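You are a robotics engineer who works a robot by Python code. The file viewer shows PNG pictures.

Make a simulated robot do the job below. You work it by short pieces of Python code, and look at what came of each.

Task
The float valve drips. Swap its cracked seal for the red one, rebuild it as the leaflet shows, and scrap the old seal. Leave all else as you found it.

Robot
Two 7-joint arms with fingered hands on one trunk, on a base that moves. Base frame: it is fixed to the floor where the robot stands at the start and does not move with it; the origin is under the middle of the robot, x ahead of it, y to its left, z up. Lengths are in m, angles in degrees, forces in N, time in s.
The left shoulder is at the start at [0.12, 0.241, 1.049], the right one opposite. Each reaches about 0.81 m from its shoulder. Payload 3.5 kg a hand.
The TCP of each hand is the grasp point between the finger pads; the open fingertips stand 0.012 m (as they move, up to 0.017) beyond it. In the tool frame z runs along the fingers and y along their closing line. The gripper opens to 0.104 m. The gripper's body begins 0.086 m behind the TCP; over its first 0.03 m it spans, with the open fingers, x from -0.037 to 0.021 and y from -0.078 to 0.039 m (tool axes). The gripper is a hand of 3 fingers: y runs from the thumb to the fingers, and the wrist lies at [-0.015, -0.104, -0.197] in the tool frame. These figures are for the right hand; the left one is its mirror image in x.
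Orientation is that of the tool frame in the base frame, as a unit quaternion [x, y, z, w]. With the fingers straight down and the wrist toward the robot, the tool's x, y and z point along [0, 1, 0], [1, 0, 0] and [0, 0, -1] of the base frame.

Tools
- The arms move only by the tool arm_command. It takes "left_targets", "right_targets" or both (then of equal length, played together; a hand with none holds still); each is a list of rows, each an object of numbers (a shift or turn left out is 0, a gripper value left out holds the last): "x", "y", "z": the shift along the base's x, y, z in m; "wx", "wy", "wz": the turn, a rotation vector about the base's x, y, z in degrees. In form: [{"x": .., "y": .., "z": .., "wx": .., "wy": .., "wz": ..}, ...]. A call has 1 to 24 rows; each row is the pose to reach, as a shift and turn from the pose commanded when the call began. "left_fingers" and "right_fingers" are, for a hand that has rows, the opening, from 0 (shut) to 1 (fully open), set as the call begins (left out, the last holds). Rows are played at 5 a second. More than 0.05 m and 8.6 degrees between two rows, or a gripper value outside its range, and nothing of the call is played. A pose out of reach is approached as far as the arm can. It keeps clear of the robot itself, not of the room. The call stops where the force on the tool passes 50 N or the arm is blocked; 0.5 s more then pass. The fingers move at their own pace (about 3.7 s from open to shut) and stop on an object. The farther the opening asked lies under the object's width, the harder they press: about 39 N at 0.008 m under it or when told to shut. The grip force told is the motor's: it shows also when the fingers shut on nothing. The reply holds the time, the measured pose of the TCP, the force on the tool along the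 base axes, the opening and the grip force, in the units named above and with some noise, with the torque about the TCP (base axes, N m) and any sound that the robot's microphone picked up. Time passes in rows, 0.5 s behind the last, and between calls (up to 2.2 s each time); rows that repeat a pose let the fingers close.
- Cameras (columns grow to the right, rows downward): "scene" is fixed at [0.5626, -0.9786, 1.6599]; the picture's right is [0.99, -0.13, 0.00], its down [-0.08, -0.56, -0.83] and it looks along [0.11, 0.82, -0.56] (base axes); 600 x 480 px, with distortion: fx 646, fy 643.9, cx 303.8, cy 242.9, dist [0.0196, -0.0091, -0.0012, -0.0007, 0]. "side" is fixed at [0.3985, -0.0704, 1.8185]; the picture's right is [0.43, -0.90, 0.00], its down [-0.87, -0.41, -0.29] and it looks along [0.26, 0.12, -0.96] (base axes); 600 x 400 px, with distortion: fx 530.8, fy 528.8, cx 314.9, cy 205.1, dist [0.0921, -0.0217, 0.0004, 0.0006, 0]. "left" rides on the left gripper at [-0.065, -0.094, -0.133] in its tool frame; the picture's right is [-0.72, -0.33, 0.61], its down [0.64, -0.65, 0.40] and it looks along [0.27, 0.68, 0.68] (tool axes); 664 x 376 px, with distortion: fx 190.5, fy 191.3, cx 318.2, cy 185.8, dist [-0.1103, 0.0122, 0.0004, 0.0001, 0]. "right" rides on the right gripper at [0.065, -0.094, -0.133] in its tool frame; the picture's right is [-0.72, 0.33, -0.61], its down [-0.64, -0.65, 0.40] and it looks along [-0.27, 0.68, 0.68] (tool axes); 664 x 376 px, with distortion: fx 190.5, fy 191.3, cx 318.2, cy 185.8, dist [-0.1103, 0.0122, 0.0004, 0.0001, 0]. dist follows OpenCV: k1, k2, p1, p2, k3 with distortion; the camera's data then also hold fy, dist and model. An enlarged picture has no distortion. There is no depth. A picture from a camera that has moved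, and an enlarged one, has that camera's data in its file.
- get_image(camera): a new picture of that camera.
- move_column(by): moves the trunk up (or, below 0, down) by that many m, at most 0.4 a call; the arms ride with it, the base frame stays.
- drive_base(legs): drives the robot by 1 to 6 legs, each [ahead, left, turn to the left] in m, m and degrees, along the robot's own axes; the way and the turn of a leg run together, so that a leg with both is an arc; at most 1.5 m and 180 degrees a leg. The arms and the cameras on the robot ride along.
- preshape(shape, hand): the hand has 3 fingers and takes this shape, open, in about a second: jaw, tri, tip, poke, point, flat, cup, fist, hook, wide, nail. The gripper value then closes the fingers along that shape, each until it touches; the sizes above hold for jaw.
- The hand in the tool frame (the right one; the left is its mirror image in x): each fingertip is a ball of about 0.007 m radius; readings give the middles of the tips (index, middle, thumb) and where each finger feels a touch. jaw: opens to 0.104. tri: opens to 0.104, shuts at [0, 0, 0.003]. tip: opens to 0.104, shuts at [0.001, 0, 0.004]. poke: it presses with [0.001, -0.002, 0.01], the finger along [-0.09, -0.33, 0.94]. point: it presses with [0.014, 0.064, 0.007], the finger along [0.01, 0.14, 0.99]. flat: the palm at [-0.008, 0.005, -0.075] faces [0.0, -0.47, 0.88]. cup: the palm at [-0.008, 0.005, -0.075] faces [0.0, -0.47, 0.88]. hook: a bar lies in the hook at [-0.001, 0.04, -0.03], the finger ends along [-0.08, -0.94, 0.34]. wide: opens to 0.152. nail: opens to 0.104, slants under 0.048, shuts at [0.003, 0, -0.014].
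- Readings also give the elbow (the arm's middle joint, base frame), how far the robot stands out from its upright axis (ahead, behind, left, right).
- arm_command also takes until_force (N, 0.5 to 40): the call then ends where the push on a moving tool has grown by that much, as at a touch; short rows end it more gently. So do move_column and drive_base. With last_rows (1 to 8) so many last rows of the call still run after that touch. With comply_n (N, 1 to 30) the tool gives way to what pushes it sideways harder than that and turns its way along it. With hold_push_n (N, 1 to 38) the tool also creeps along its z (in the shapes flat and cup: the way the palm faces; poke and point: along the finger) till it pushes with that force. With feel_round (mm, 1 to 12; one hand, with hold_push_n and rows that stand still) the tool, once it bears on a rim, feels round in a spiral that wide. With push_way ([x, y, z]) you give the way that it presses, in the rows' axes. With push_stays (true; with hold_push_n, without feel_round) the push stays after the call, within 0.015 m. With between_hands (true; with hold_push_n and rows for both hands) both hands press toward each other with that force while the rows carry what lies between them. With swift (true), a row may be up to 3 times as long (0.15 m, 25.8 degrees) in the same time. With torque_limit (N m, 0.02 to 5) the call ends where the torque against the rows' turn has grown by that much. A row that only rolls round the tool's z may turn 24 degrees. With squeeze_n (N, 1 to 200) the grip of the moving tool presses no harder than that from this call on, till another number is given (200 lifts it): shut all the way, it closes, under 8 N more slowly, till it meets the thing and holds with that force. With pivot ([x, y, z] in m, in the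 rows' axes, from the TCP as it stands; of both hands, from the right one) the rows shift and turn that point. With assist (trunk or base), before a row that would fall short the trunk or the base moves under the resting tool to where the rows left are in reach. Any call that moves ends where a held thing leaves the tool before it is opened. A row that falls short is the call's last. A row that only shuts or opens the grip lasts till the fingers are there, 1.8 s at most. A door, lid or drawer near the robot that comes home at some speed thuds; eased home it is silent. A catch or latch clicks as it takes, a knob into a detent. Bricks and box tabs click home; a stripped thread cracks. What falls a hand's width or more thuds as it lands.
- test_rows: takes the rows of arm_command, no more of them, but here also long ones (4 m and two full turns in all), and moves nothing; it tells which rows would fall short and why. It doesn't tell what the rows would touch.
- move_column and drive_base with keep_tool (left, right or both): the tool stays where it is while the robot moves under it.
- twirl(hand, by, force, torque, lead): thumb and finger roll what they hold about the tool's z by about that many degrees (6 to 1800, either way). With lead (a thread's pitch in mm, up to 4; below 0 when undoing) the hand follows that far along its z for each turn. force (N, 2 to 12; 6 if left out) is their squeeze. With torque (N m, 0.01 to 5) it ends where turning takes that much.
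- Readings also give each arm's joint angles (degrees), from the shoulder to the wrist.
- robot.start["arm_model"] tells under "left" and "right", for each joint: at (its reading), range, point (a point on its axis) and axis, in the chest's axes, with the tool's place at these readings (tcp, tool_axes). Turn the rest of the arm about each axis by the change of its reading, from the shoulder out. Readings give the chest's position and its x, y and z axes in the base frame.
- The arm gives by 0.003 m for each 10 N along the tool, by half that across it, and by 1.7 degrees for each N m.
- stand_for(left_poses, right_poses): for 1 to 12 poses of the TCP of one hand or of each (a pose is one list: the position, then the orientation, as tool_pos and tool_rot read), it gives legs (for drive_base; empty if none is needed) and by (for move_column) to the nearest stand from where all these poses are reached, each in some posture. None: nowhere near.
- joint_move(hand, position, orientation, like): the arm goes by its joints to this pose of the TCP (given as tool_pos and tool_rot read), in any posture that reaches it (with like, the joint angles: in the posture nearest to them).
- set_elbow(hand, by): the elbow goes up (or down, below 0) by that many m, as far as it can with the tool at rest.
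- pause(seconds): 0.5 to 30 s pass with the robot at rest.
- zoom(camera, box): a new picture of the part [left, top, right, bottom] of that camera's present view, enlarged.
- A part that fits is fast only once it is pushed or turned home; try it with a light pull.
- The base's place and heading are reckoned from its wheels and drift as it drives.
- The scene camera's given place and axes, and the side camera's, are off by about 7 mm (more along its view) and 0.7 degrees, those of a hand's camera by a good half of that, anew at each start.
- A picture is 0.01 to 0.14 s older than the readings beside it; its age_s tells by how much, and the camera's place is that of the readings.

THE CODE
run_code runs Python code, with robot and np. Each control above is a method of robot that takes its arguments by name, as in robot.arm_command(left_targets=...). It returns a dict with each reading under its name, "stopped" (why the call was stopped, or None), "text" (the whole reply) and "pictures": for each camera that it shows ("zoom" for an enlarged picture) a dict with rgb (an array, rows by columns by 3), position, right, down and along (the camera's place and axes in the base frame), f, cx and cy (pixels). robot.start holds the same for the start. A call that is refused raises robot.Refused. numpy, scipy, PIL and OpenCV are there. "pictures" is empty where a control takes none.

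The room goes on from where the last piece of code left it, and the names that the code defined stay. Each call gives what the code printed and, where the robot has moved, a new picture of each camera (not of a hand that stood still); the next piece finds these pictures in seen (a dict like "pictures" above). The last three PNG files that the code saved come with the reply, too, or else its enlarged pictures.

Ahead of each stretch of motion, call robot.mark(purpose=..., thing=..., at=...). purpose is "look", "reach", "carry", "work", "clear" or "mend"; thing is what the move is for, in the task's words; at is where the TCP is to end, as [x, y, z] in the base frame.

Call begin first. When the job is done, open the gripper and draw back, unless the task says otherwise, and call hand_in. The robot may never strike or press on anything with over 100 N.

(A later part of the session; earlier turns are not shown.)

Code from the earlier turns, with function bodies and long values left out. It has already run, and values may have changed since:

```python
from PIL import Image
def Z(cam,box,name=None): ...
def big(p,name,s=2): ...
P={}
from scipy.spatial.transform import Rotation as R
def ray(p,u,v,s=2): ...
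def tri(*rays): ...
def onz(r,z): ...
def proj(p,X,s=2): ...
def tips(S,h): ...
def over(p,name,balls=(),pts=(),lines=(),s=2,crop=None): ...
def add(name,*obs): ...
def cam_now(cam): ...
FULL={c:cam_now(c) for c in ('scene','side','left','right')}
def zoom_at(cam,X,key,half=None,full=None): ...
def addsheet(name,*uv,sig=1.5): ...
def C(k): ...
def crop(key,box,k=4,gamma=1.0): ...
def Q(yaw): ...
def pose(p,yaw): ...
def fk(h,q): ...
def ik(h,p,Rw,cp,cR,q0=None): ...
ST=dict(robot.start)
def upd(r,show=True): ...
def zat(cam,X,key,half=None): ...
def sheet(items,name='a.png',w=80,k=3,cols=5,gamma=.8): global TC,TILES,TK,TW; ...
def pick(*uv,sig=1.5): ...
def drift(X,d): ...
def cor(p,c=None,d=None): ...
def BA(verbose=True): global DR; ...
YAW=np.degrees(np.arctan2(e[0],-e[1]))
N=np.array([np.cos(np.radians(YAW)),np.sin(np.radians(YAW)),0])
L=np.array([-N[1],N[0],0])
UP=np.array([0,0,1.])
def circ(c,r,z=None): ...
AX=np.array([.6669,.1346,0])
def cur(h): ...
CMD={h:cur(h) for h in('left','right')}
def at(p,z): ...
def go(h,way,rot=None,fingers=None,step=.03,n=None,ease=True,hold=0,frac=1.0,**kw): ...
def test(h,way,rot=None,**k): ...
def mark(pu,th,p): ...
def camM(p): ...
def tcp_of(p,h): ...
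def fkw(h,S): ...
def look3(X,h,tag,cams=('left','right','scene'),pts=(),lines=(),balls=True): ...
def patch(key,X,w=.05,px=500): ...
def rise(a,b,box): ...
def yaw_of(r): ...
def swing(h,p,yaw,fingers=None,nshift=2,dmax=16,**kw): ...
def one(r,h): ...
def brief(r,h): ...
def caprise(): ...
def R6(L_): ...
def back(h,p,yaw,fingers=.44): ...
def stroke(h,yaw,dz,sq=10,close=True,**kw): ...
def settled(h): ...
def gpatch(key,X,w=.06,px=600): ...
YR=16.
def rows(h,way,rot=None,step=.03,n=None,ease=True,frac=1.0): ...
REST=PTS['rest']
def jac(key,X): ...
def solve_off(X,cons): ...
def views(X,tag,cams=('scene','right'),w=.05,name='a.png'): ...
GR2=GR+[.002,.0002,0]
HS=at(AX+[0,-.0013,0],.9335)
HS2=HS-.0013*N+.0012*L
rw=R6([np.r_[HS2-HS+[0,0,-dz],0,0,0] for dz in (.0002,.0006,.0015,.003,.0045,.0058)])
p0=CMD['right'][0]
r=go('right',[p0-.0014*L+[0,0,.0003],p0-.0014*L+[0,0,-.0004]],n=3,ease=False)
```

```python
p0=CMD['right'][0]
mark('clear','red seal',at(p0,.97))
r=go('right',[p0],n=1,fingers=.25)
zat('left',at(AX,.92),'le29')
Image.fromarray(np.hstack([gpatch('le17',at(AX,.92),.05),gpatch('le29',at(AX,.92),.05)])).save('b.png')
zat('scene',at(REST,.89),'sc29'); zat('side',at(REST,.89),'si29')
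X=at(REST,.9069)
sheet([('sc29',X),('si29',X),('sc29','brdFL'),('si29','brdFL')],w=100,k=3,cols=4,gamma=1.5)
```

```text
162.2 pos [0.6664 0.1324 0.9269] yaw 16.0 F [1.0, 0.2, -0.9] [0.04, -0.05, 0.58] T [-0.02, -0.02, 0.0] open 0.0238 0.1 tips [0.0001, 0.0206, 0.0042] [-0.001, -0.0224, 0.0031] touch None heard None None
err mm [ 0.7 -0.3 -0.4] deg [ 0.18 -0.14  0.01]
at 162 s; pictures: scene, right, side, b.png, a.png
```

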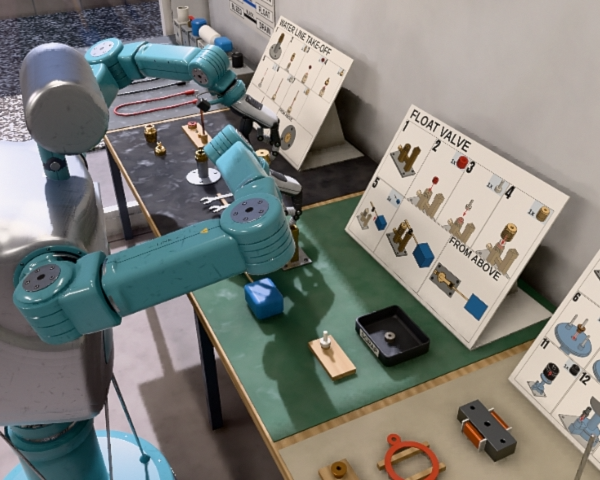

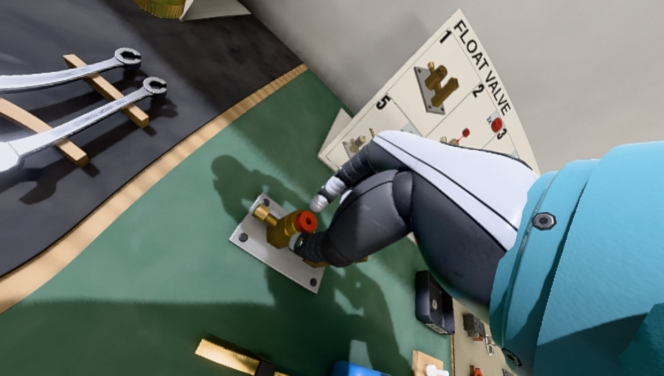

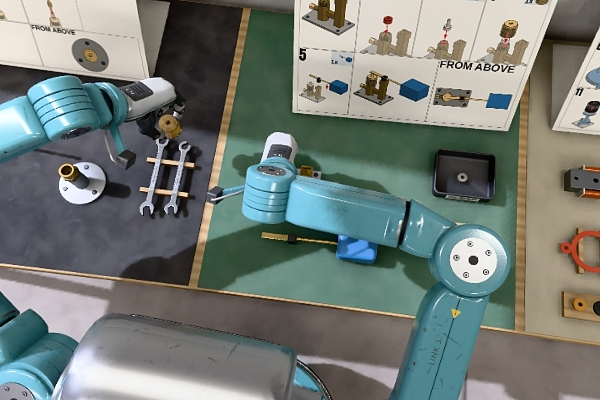

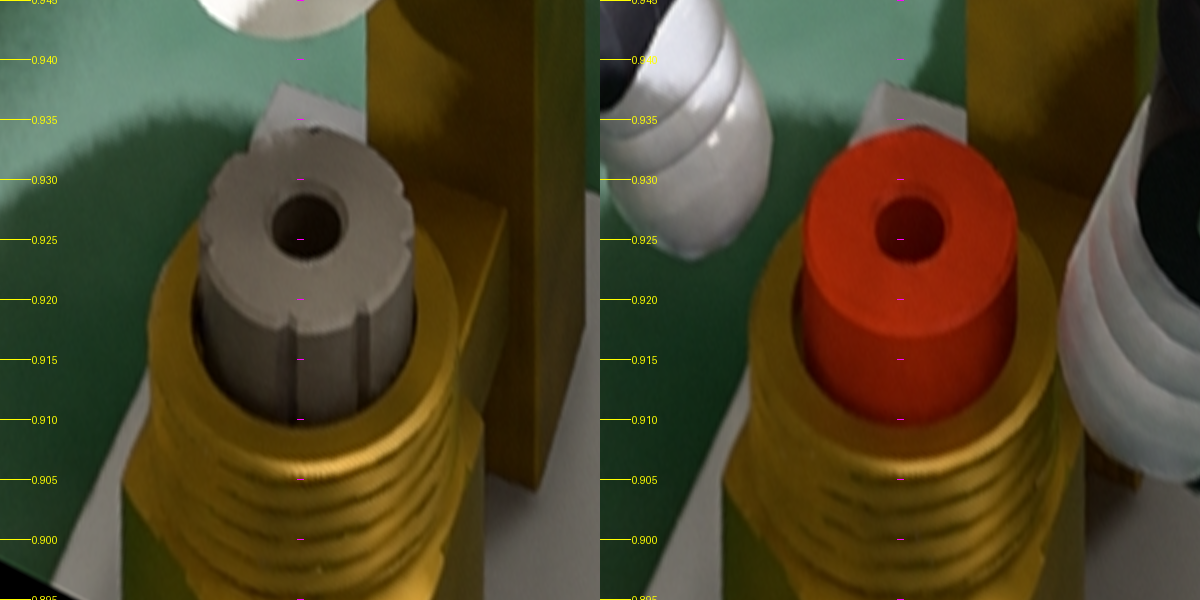

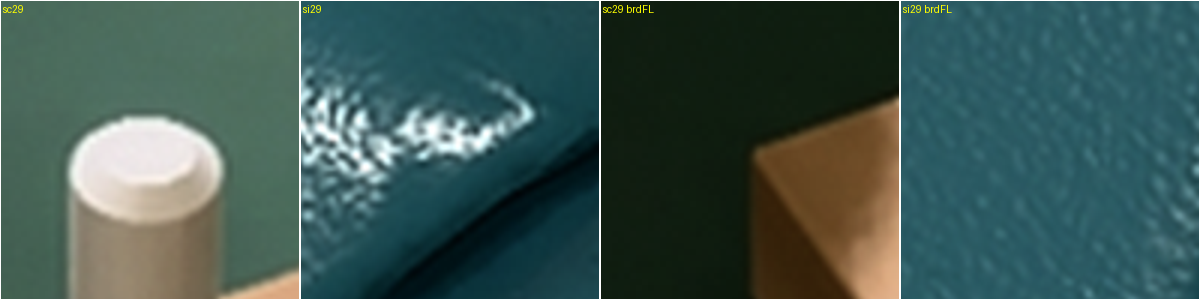

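```python
GQ=at(REST+[-.001,-.0008,0],.9005)
mark('reach','plunger',GQ)
r=go('right',[at(p0,.955),at(p0-.012*L,.98),at(p0-.08*L,.985),at(GQ+.05*L,.955),at(GQ,.925),GQ],n=15,fingers=.2)
settled('right')
look3(at(REST,.895),'right','30',cams=('scene','right'),lines=[circ(REST,.0035,.906),circ(REST,.009,.8866)])
```

```text
165.6 pos [ 0.705  -0.1786  0.8988] yaw 16.0 F [-1.3, 0.2, 0.1]  T [0.03, -0.01, 0.02] open 0.0185 0.1 tips [0.0005, 0.0171, 0.0034] [-0.0002, -0.0183, 0.0027] touch None heard None None
err mm [ 2.8 -0.5 -1.7] deg [ 0.09 -0.07  0.01]
right settled [ 0.7024 -0.178   0.8967] yaw 16.0 z [ 0.0023  0.0036 -1.    ] CMD [ 0.7022 -0.1781  0.9005]
at 166 s; pictures: scene, right, side, a.png, b.png
```

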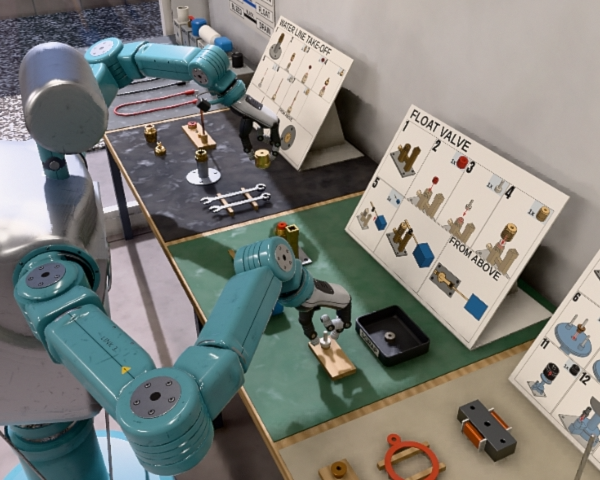

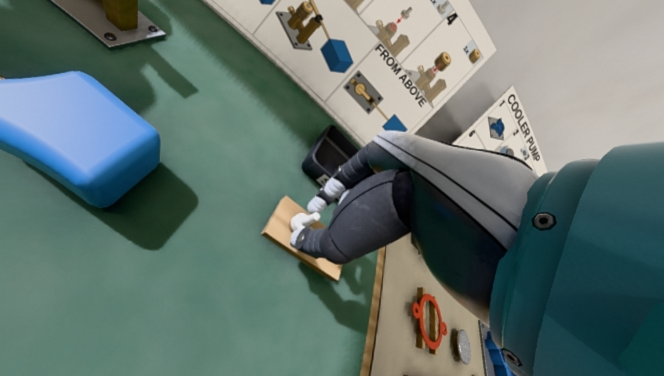

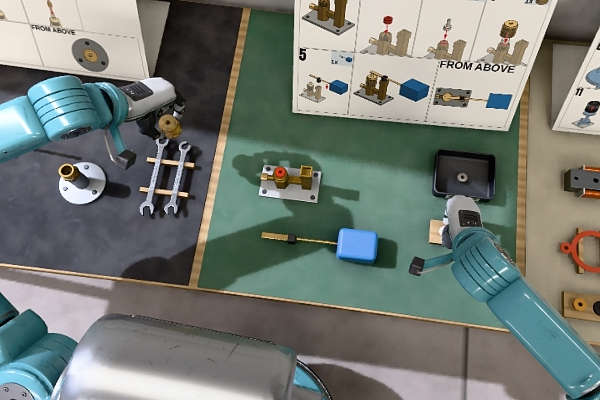

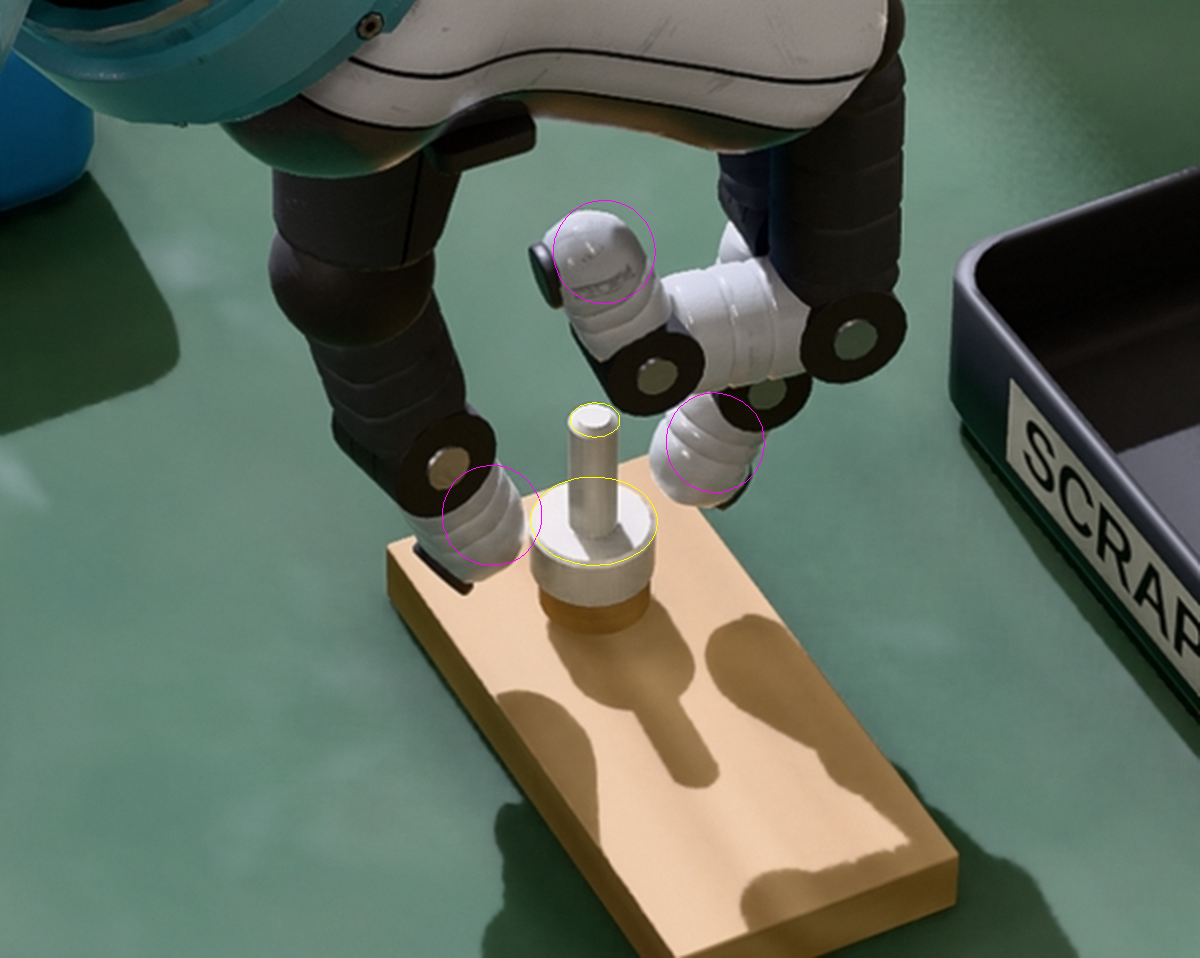

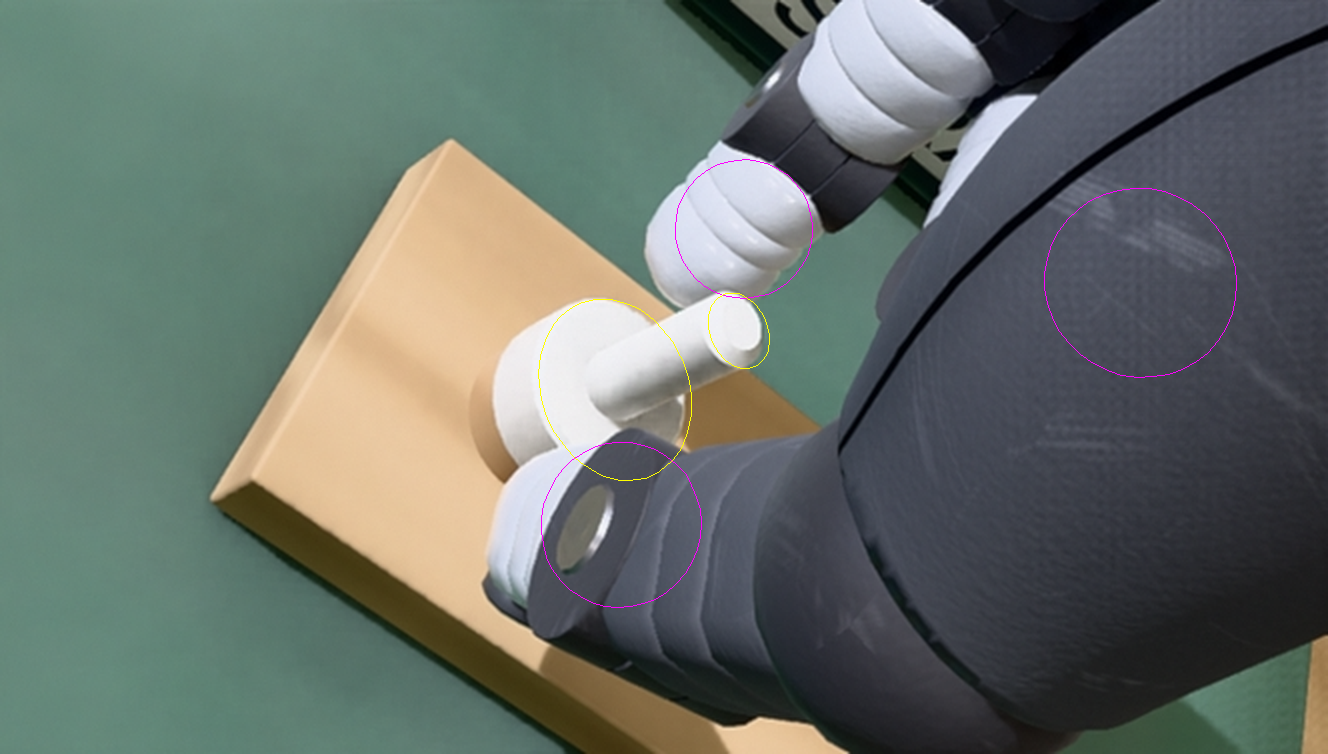

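```python
GQ2=GQ+[.0002,.0002,.0022]
r=go('right',[GQ2],n=1,hold=10,fingers=0,squeeze_n=5.5)
settled('right')
views(at(REST,.895),'31',w=.06)
```

```text
167.8 pos [ 0.704  -0.1767  0.9024] yaw 16.0 F [0.7, -0.1, 1.5] [0.21, 0.13, 0.16] T [0.03, -0.02, 0.01] open 0.0005 5.5 tips [0.0021, 0.008, 0.0049] [0.0002, -0.0098, 0.0029] touch [[0.0021, 0.0047, 0.0045], None, [0.0008, -0.0022, 0.003]] heard None None
err mm [ 1.6  1.2 -0.3] deg [ 0.18 -0.14  0.01]
right settled [ 0.7041 -0.1777  0.9008] yaw 16.1 z [ 0.0025  0.0032 -1.    ] CMD [ 0.7024 -0.1779  0.9027]
at 168 s; pictures: scene, right, side, a.png
```

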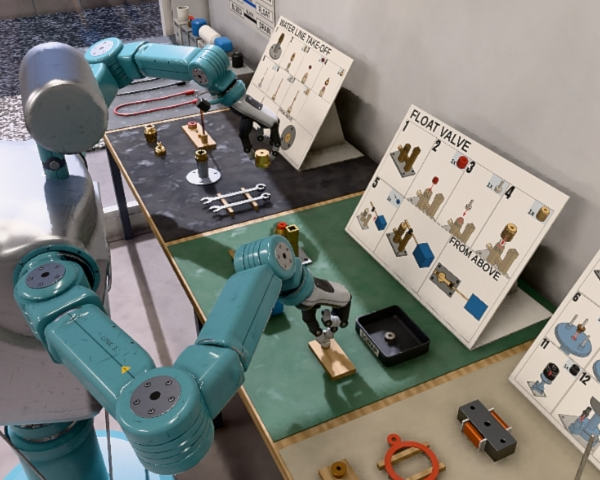

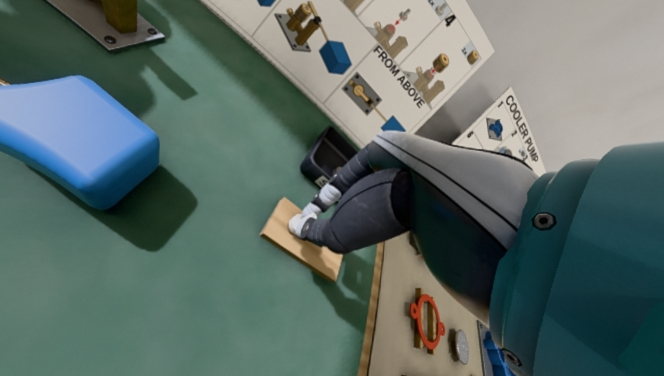

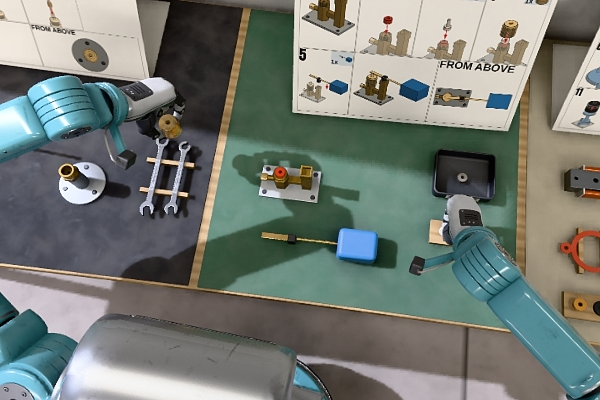

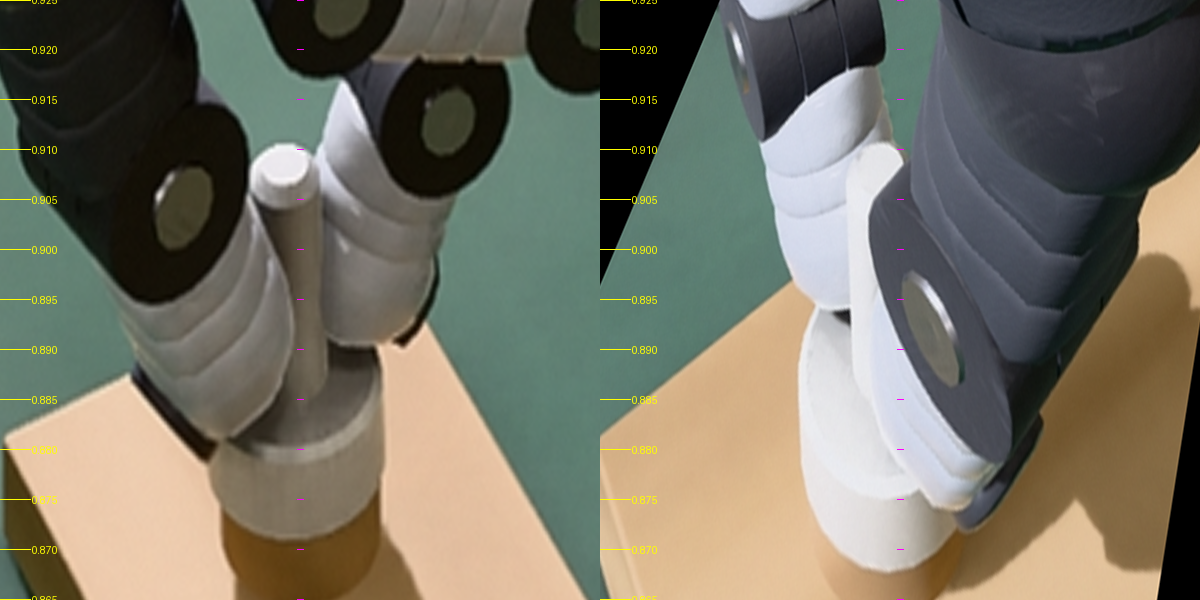

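```python
HQ=at(AX+[-.001,-.0014,0],.9545); RT=R.from_rotvec([1,2.2,0],degrees=True)*Q(YR)
mark('carry','plunger',at(HQ,.947))
r=go('right',[at(GQ2,.92),at(GQ2+.005*L,.94),at(GQ2+.07*L,.985),at(HQ-.07*L,1.0),at(HQ-.005*L,.988),at(HQ,.972),HQ],RT,n=19,frac=.8)
settled('right')
views(at(AX,.938),'32',cams=('left','right'),w=.06)
```

```text
171.9 pos [0.6651 0.1351 0.9532] yaw 16.0 F [0.6, -0.5, 0.4]  T [0.01, 0.04, -0.03] open 0.0013 2.7 tips [0.0015, 0.0082, 0.0043] [0.0006, -0.0106, 0.0033] touch [[0.0019, 0.0031, 0.0032], None, [0.0015, -0.0042, 0.0029]] heard None None
err mm [-0.8  1.9 -1.3] deg [-0.13 -0.28 -0.06]
right settled [0.6662 0.1348 0.9521] yaw 16.0 z [-0.0353  0.0182 -0.9992] CMD [0.6659 0.1332 0.9545]
at 172 s; pictures: scene, right, side, a.png
```

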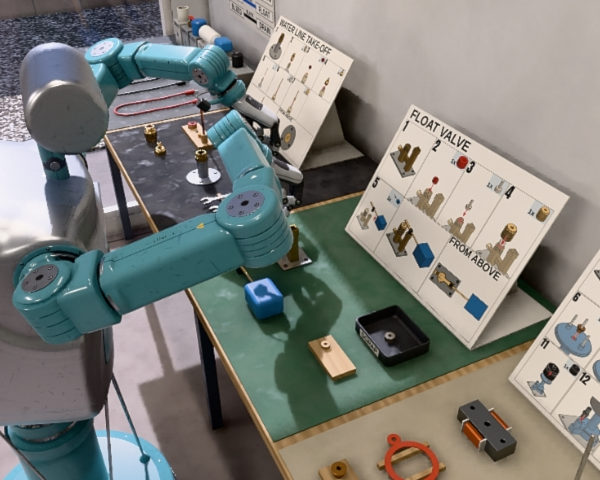

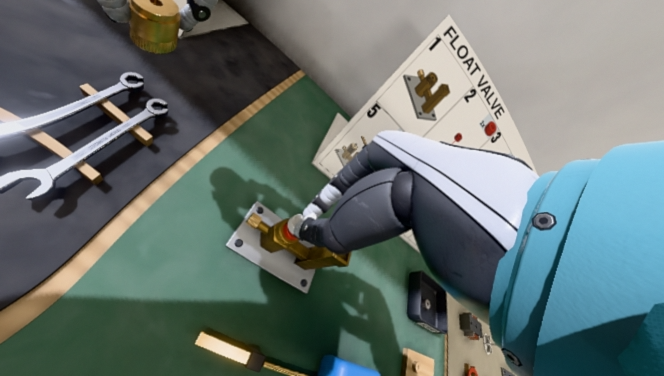

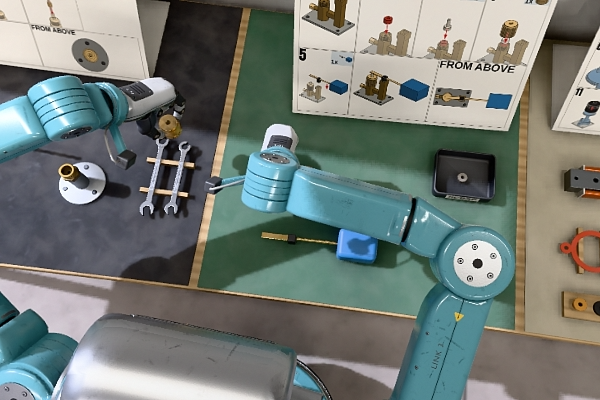

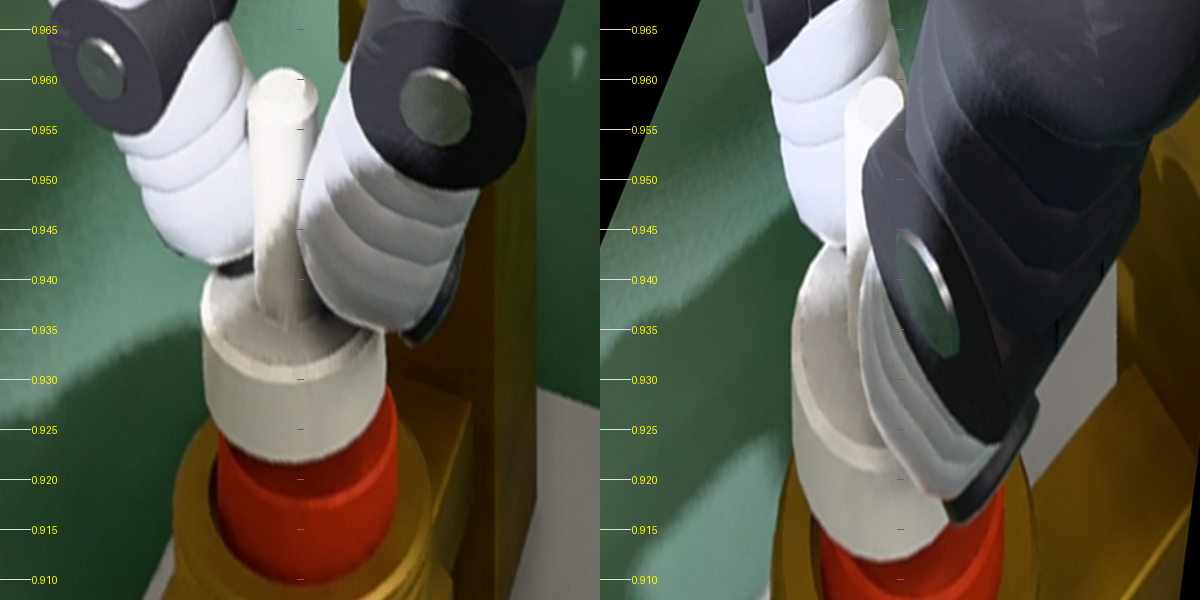

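```python
def pj(key,X):
    p=C(key); d=np.array(X)-p['position']; hz=np.hypot(d[0],d[1]); a=np.array([d[0],d[1],0])/hz
    return np.array([a[1],-a[0],0]), a*(-d[2]/hz)+UP
def off2(X,cons):
    A=[];b=[]
    for key,u,v in cons:
        rt,up=pj(key,X)
        if u is not None: A.append(rt);b.append(u)
        if v is not None: A.append(up*.6);b.append(v*.6)
    A=np.array(A);x=np.linalg.lstsq(A,b,rcond=None)[0]; print('off mm',x,'N,L',x@N,x@L,'res',A@x-b); return x/1000
print(pj('le32',at(AX,.93)),pj('ri32',at(AX,.93)))
o=off2(at(AX,.93),[('le32',-1.15,4.7),('ri32',-2.85,3.8)])
Image.fromarray(np.hstack([gpatch('le32',at(AX,.925),.04),gpatch('ri32',at(AX,.922),.04)])).save('a.png')
```

```text
(array([-0.7719, -0.6358,  0.    ]), array([ 0.5993, -0.7277,  1.    ])) (array([-0.298 , -0.9546,  0.    ]), array([ 1.4236, -0.4444,  1.    ]))
off mm [-1.6065  3.5483  7.9544] N,L -0.44693033221019185 3.869259692484989 res [ 0.1342 -0.1742 -0.0583  0.1742]
at 172 s; pictures: a.png
```

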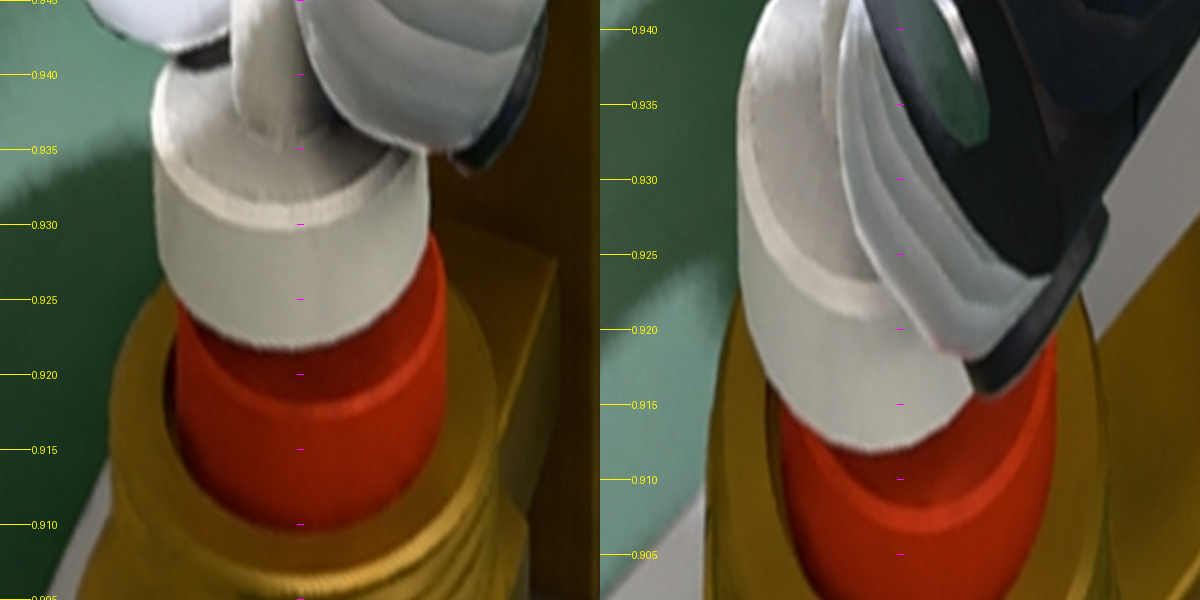

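```python
HQ2=HQ-.0034*L+.0003*N+[0,0,-.001]
r=go('right',[HQ2],n=3)
settled('right')
zat('left',at(AX,.93),'le33');zat('right',at(AX,.93),'ri33')
Image.fromarray(np.hstack([gpatch('le33',at(AX,.925),.04),gpatch('ri33',at(AX,.922),.04)])).save('a.png')
```

```text
172.8 pos [0.6689 0.1304 0.9535] yaw 16.0 F [0.4, -0.4, 0.3]  T [-0.02, 0.0, -0.01] open 0.002 3.4 tips [0.0015, 0.0082, 0.0043] [-0.0003, -0.0089, 0.0027] touch [[0.002, 0.0036, 0.0035], None, [0.0021, -0.003, 0.003]] heard None None
err mm [1.7 0.3 0. ] deg [-0.06 -0.18 -0.06]
right settled [0.6703 0.129  0.9531] yaw 16.0 z [-0.036   0.0178 -0.9992] CMD [0.6672 0.1301 0.9535]
at 173 s; pictures: scene, right, side, a.png
```

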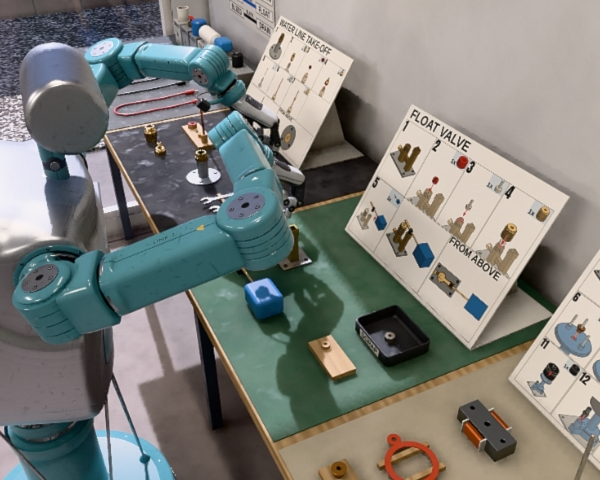

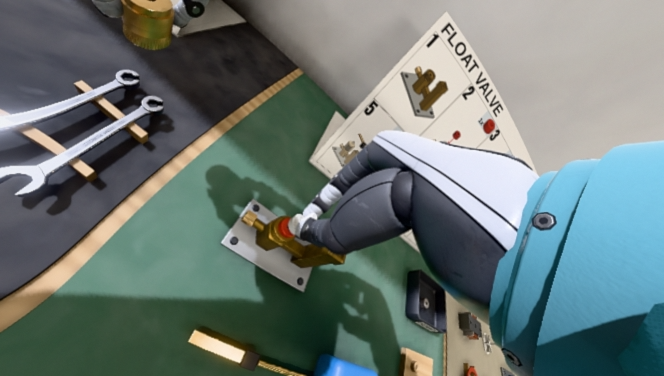

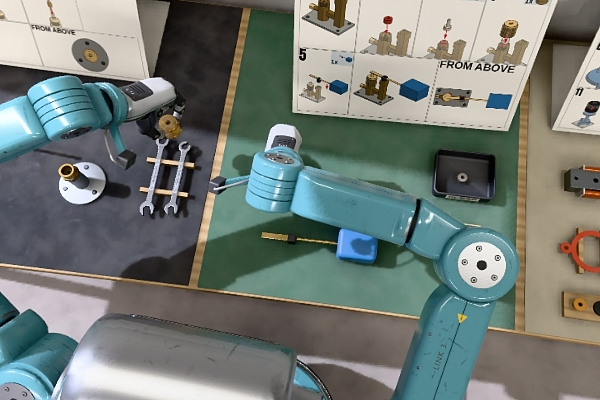

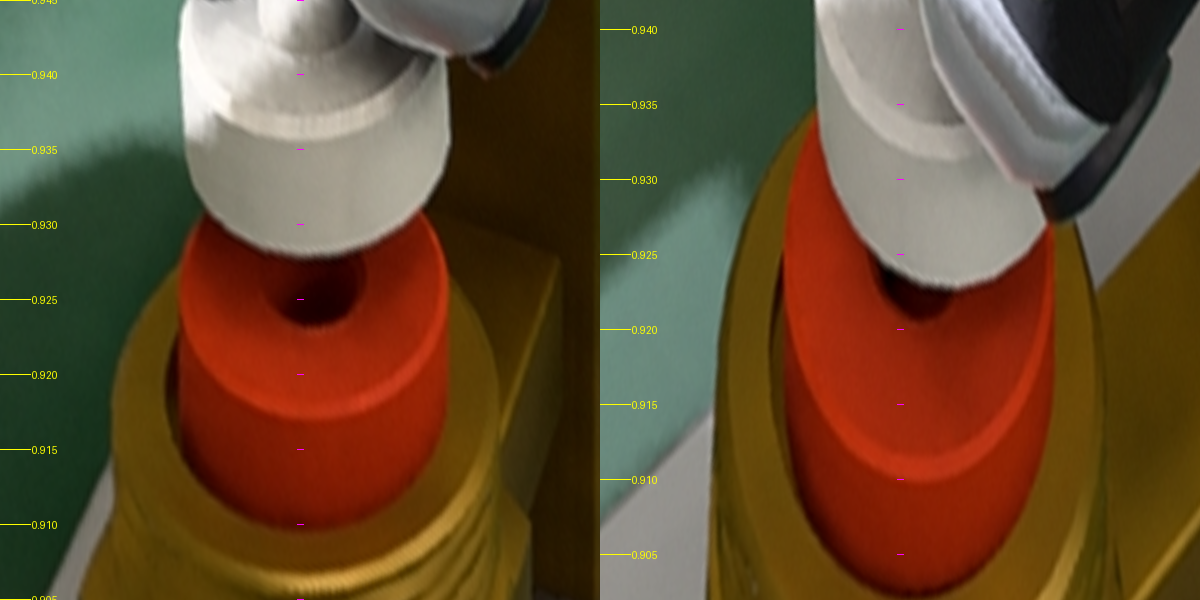

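```python
o=off2(at(AX,.93),[('le33',.17,9.7),('ri33',2.2,11.8)])
HQ3=np.array([.6669,.1317,.952])
r=go('right',[HQ3],n=4,hold=1)
settled('right')
def v2(tag):
    zat('left',at(AX,.93),'le'+tag);zat('right',at(AX,.93),'ri'+tag)
    Image.fromarray(np.hstack([gpatch('le'+tag,at(AX,.925),.04),gpatch('ri'+tag,at(AX,.922),.04)])).save('a.png')
v2('34'); print(ST['right_joint angles'],ST['chest position'])
```

```text
off mm [ 2.5097 -3.0192  6.3593] N,L 1.4685227879316958 -3.6410396232590894 res [-0.1835  0.2168  0.0776 -0.2168]
174.0 pos [0.6676 0.133  0.9521] yaw 16.0 F [0.4, 0.0, 0.9]  T [-0.04, -0.01, 0.02] open 0.0006 2.6 tips [0.0011, 0.009, 0.0052] [-0.0003, -0.0089, 0.0027] touch [[0.0022, 0.0037, 0.0042], None, [0.0005, -0.0023, 0.004]] heard None None
err mm [0.7 1.3 0.1] deg [-0.13 -0.28 -0.06]
right settled [0.6675 0.1316 0.9504] yaw 16.0 z [-0.0363  0.0177 -0.9992] CMD [0.6669 0.1317 0.952 ]
[122.9, 11.8, -89.2, 100.8, -108.0, 86.1, -94.8] [0.247, 0.0214, 1.0561]
at 174 s; pictures: scene, side, a.png
```

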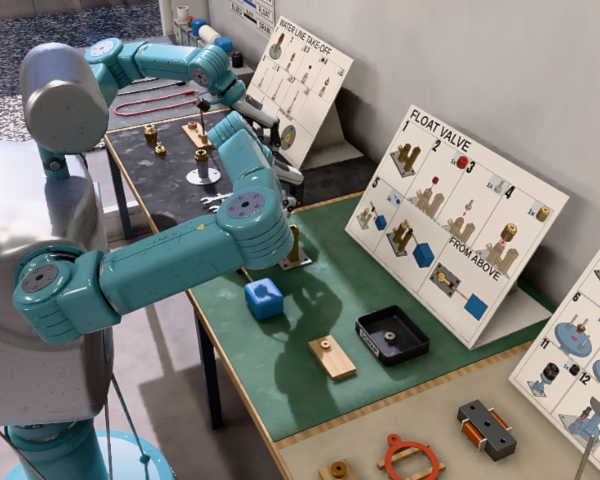

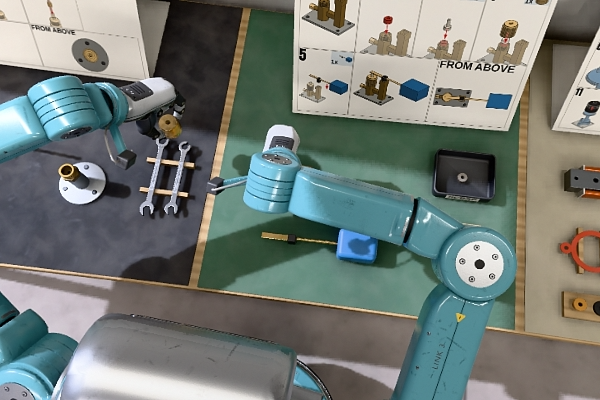

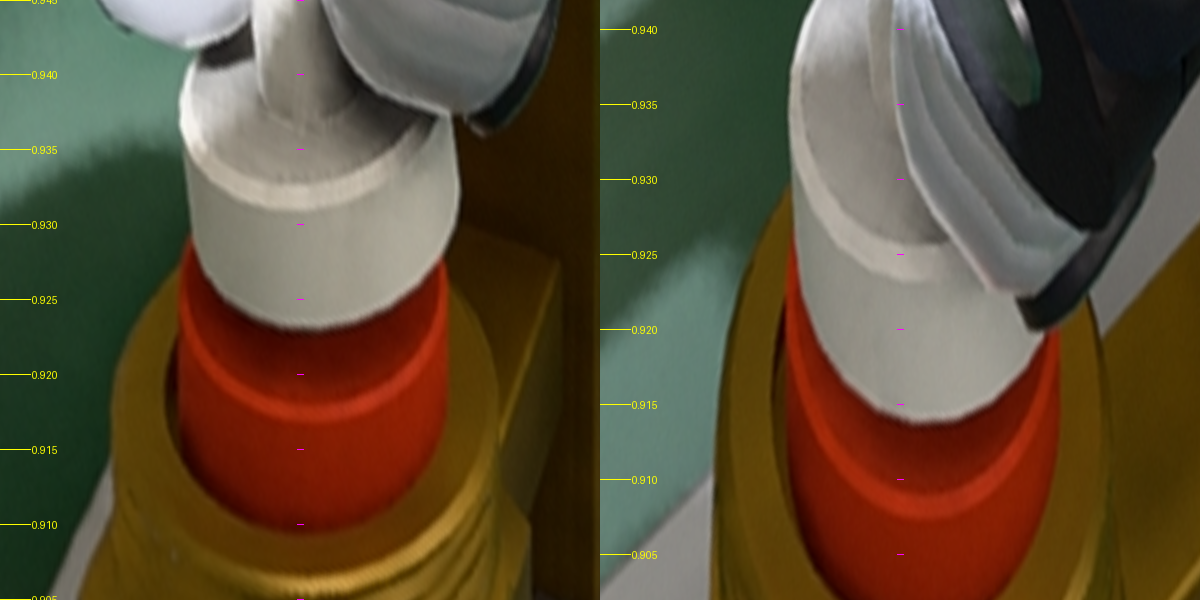

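```python
d=.001*N
rw=R6([np.r_[d+[0,0,-dz],0,0,0] for dz in (0,.0005,.0015,.003,.0045,.0056)])
r=upd(robot.arm_command(right_targets=rw,until_force=2),False); brief(r,'right')
CMD['right']=(at(HQ3+d,cur('right')[0][2] if r['stopped'] else HQ3[2]-.0056),CMD['right'][1])
settled('right'); v2('35')
Image.fromarray(np.hstack([gpatch('le14',at(AX,.932),.06),gpatch('le35',at(AX,.932),.06)])).save('b.png')
```

```text
175.6 pos [0.6685 0.1325 0.9469] yaw 15.9 F [-0.2, -0.4, 1.6]  T [-0.02, 0.0, 0.05] open 0.0005 3.0 tips [0.0009, 0.0083, 0.0054] [-0.0003, -0.0089, 0.0027] touch [[0.0018, 0.0026, 0.0044], None, [0.002, -0.0038, 0.0037]] heard None None
right settled [0.6677 0.1319 0.9463] yaw 16.1 z [-0.0368  0.0177 -0.9992] CMD [0.6679 0.132  0.9464]
at 176 s; pictures: scene, right, side, a.png, b.png
```

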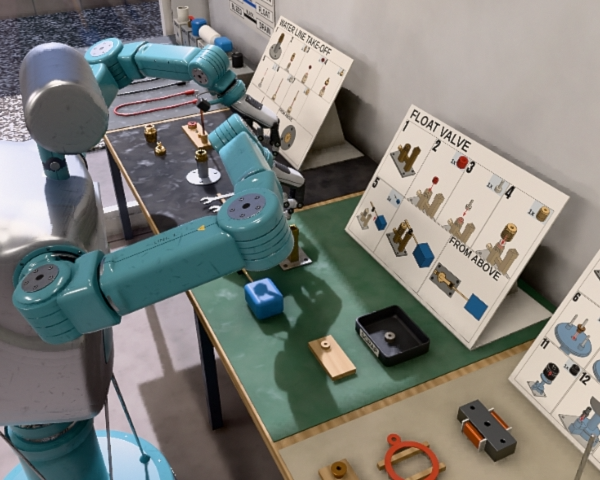

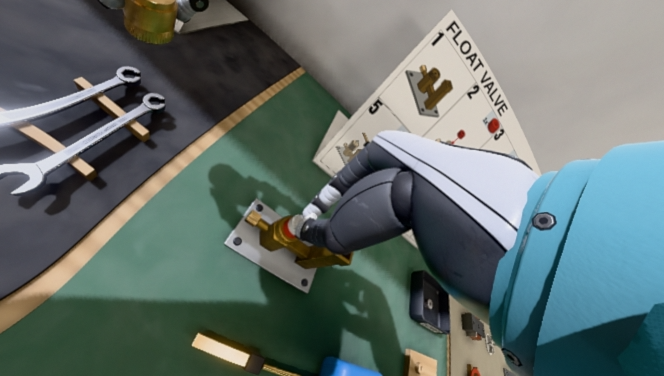

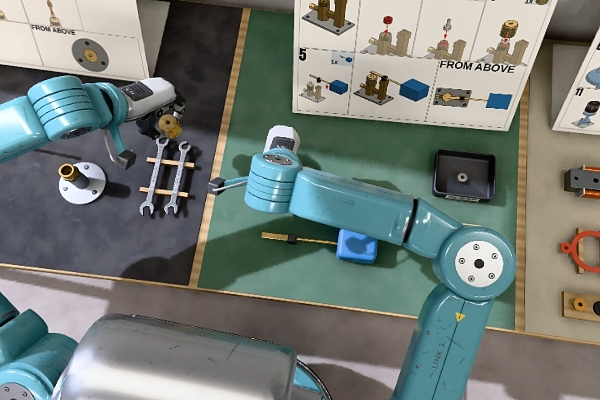

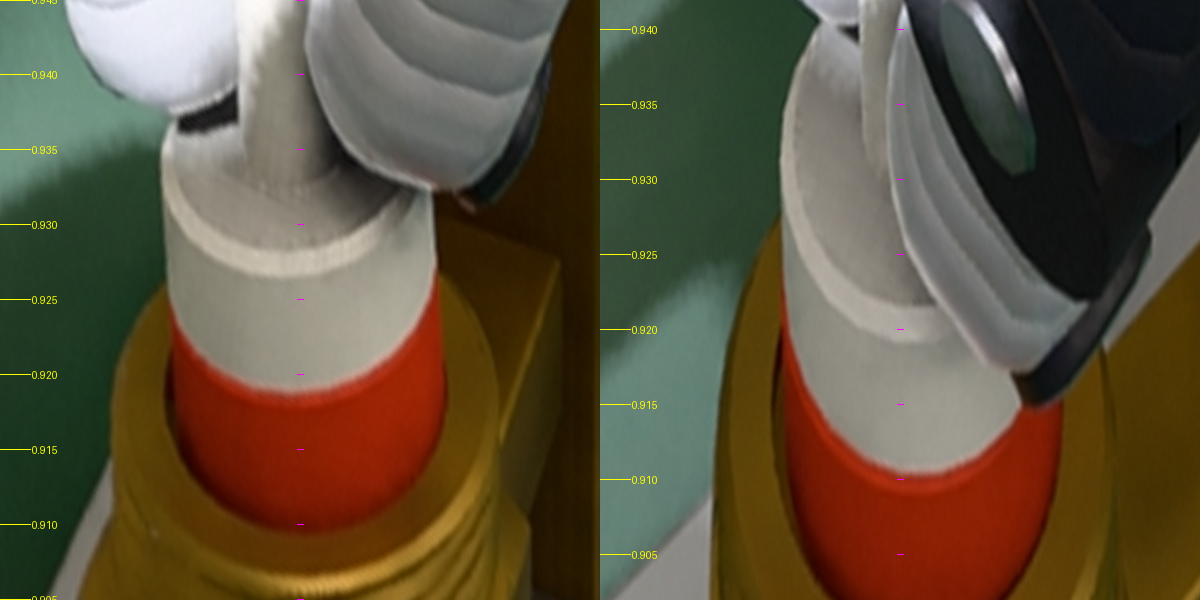

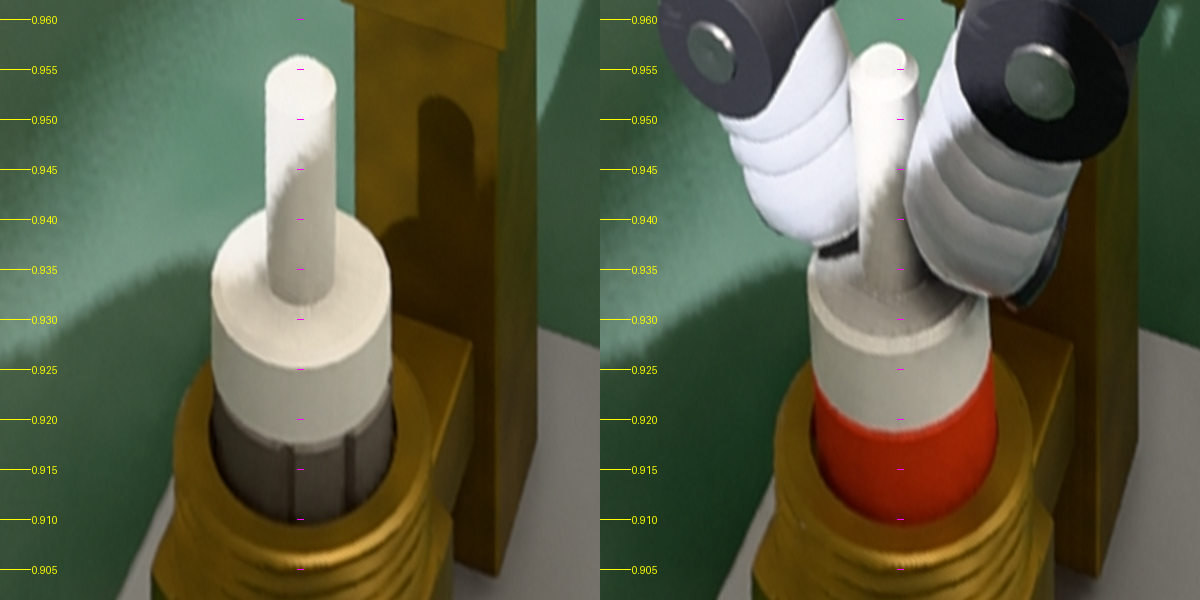

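```python
f=dict(FULL['side']);f['cam']='side'; FC=onz(ray(cor(f),357.5,243,1),.90); print(FC)
p0=CMD['right'][0]
WAIT=at(FC-.035*L,.955)
mark('clear','plunger',WAIT)
r=go('right',[p0],n=1,fingers=.2)
way=[at(p0,.975),at(p0-.012*L-.004*N,.995),at(p0-.09*L-.05*N,.995),WAIT]
test('right',way,Q(YAW))
r=go('right',way,Q(YAW),n=12)
zat('left',at(AX,.93),'le36'); zat('side',at(AX,.93),'si36'); zat('right',at(AX,.93),'ri36')
Image.fromarray(np.hstack([gpatch('le14',at(AX,.932),.06),gpatch('le36',at(AX,.932),.06)])).save('a.png'); big(P['si36'],'b.png'); big(P['ri36'],'c.png')
```

```text
[ 0.6115 -0.0448  0.9   ]
177.2 pos [0.6695 0.1327 0.9467] yaw 16.0 F [-0.1, -0.7, -0.9] [-0.38, -0.14, 0.65] T [0.0, -0.01, 0.01] open 0.0213 0.1 tips [0.0014, 0.0178, 0.0042] [0.0, -0.0181, 0.0035] touch None heard None None
err mm [1.6 0.7 0.3] deg [-0.06 -0.18 -0.06]
every row is in reach
right fingertips at the last pose, as now bent (base frame): [[0.64, -0.072, 0.951], [0.622, -0.088, 1.003], [0.606, -0.084, 0.952]]
180.1 pos [ 0.6209 -0.08    0.9541] yaw 18.0 F [-0.2, -0.8, -0.2]  T [-0.01, 0.0, -0.05] open 0.0214 0.0 tips [0.0, 0.0183, 0.0039] [0.0, -0.0181, 0.0035] touch None heard None None
err mm [-1.3 -1.8 -0.9] deg [0.07 0.09 0.21]
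at 180 s; pictures: scene, right, side, a.png, b.png, c.png
```

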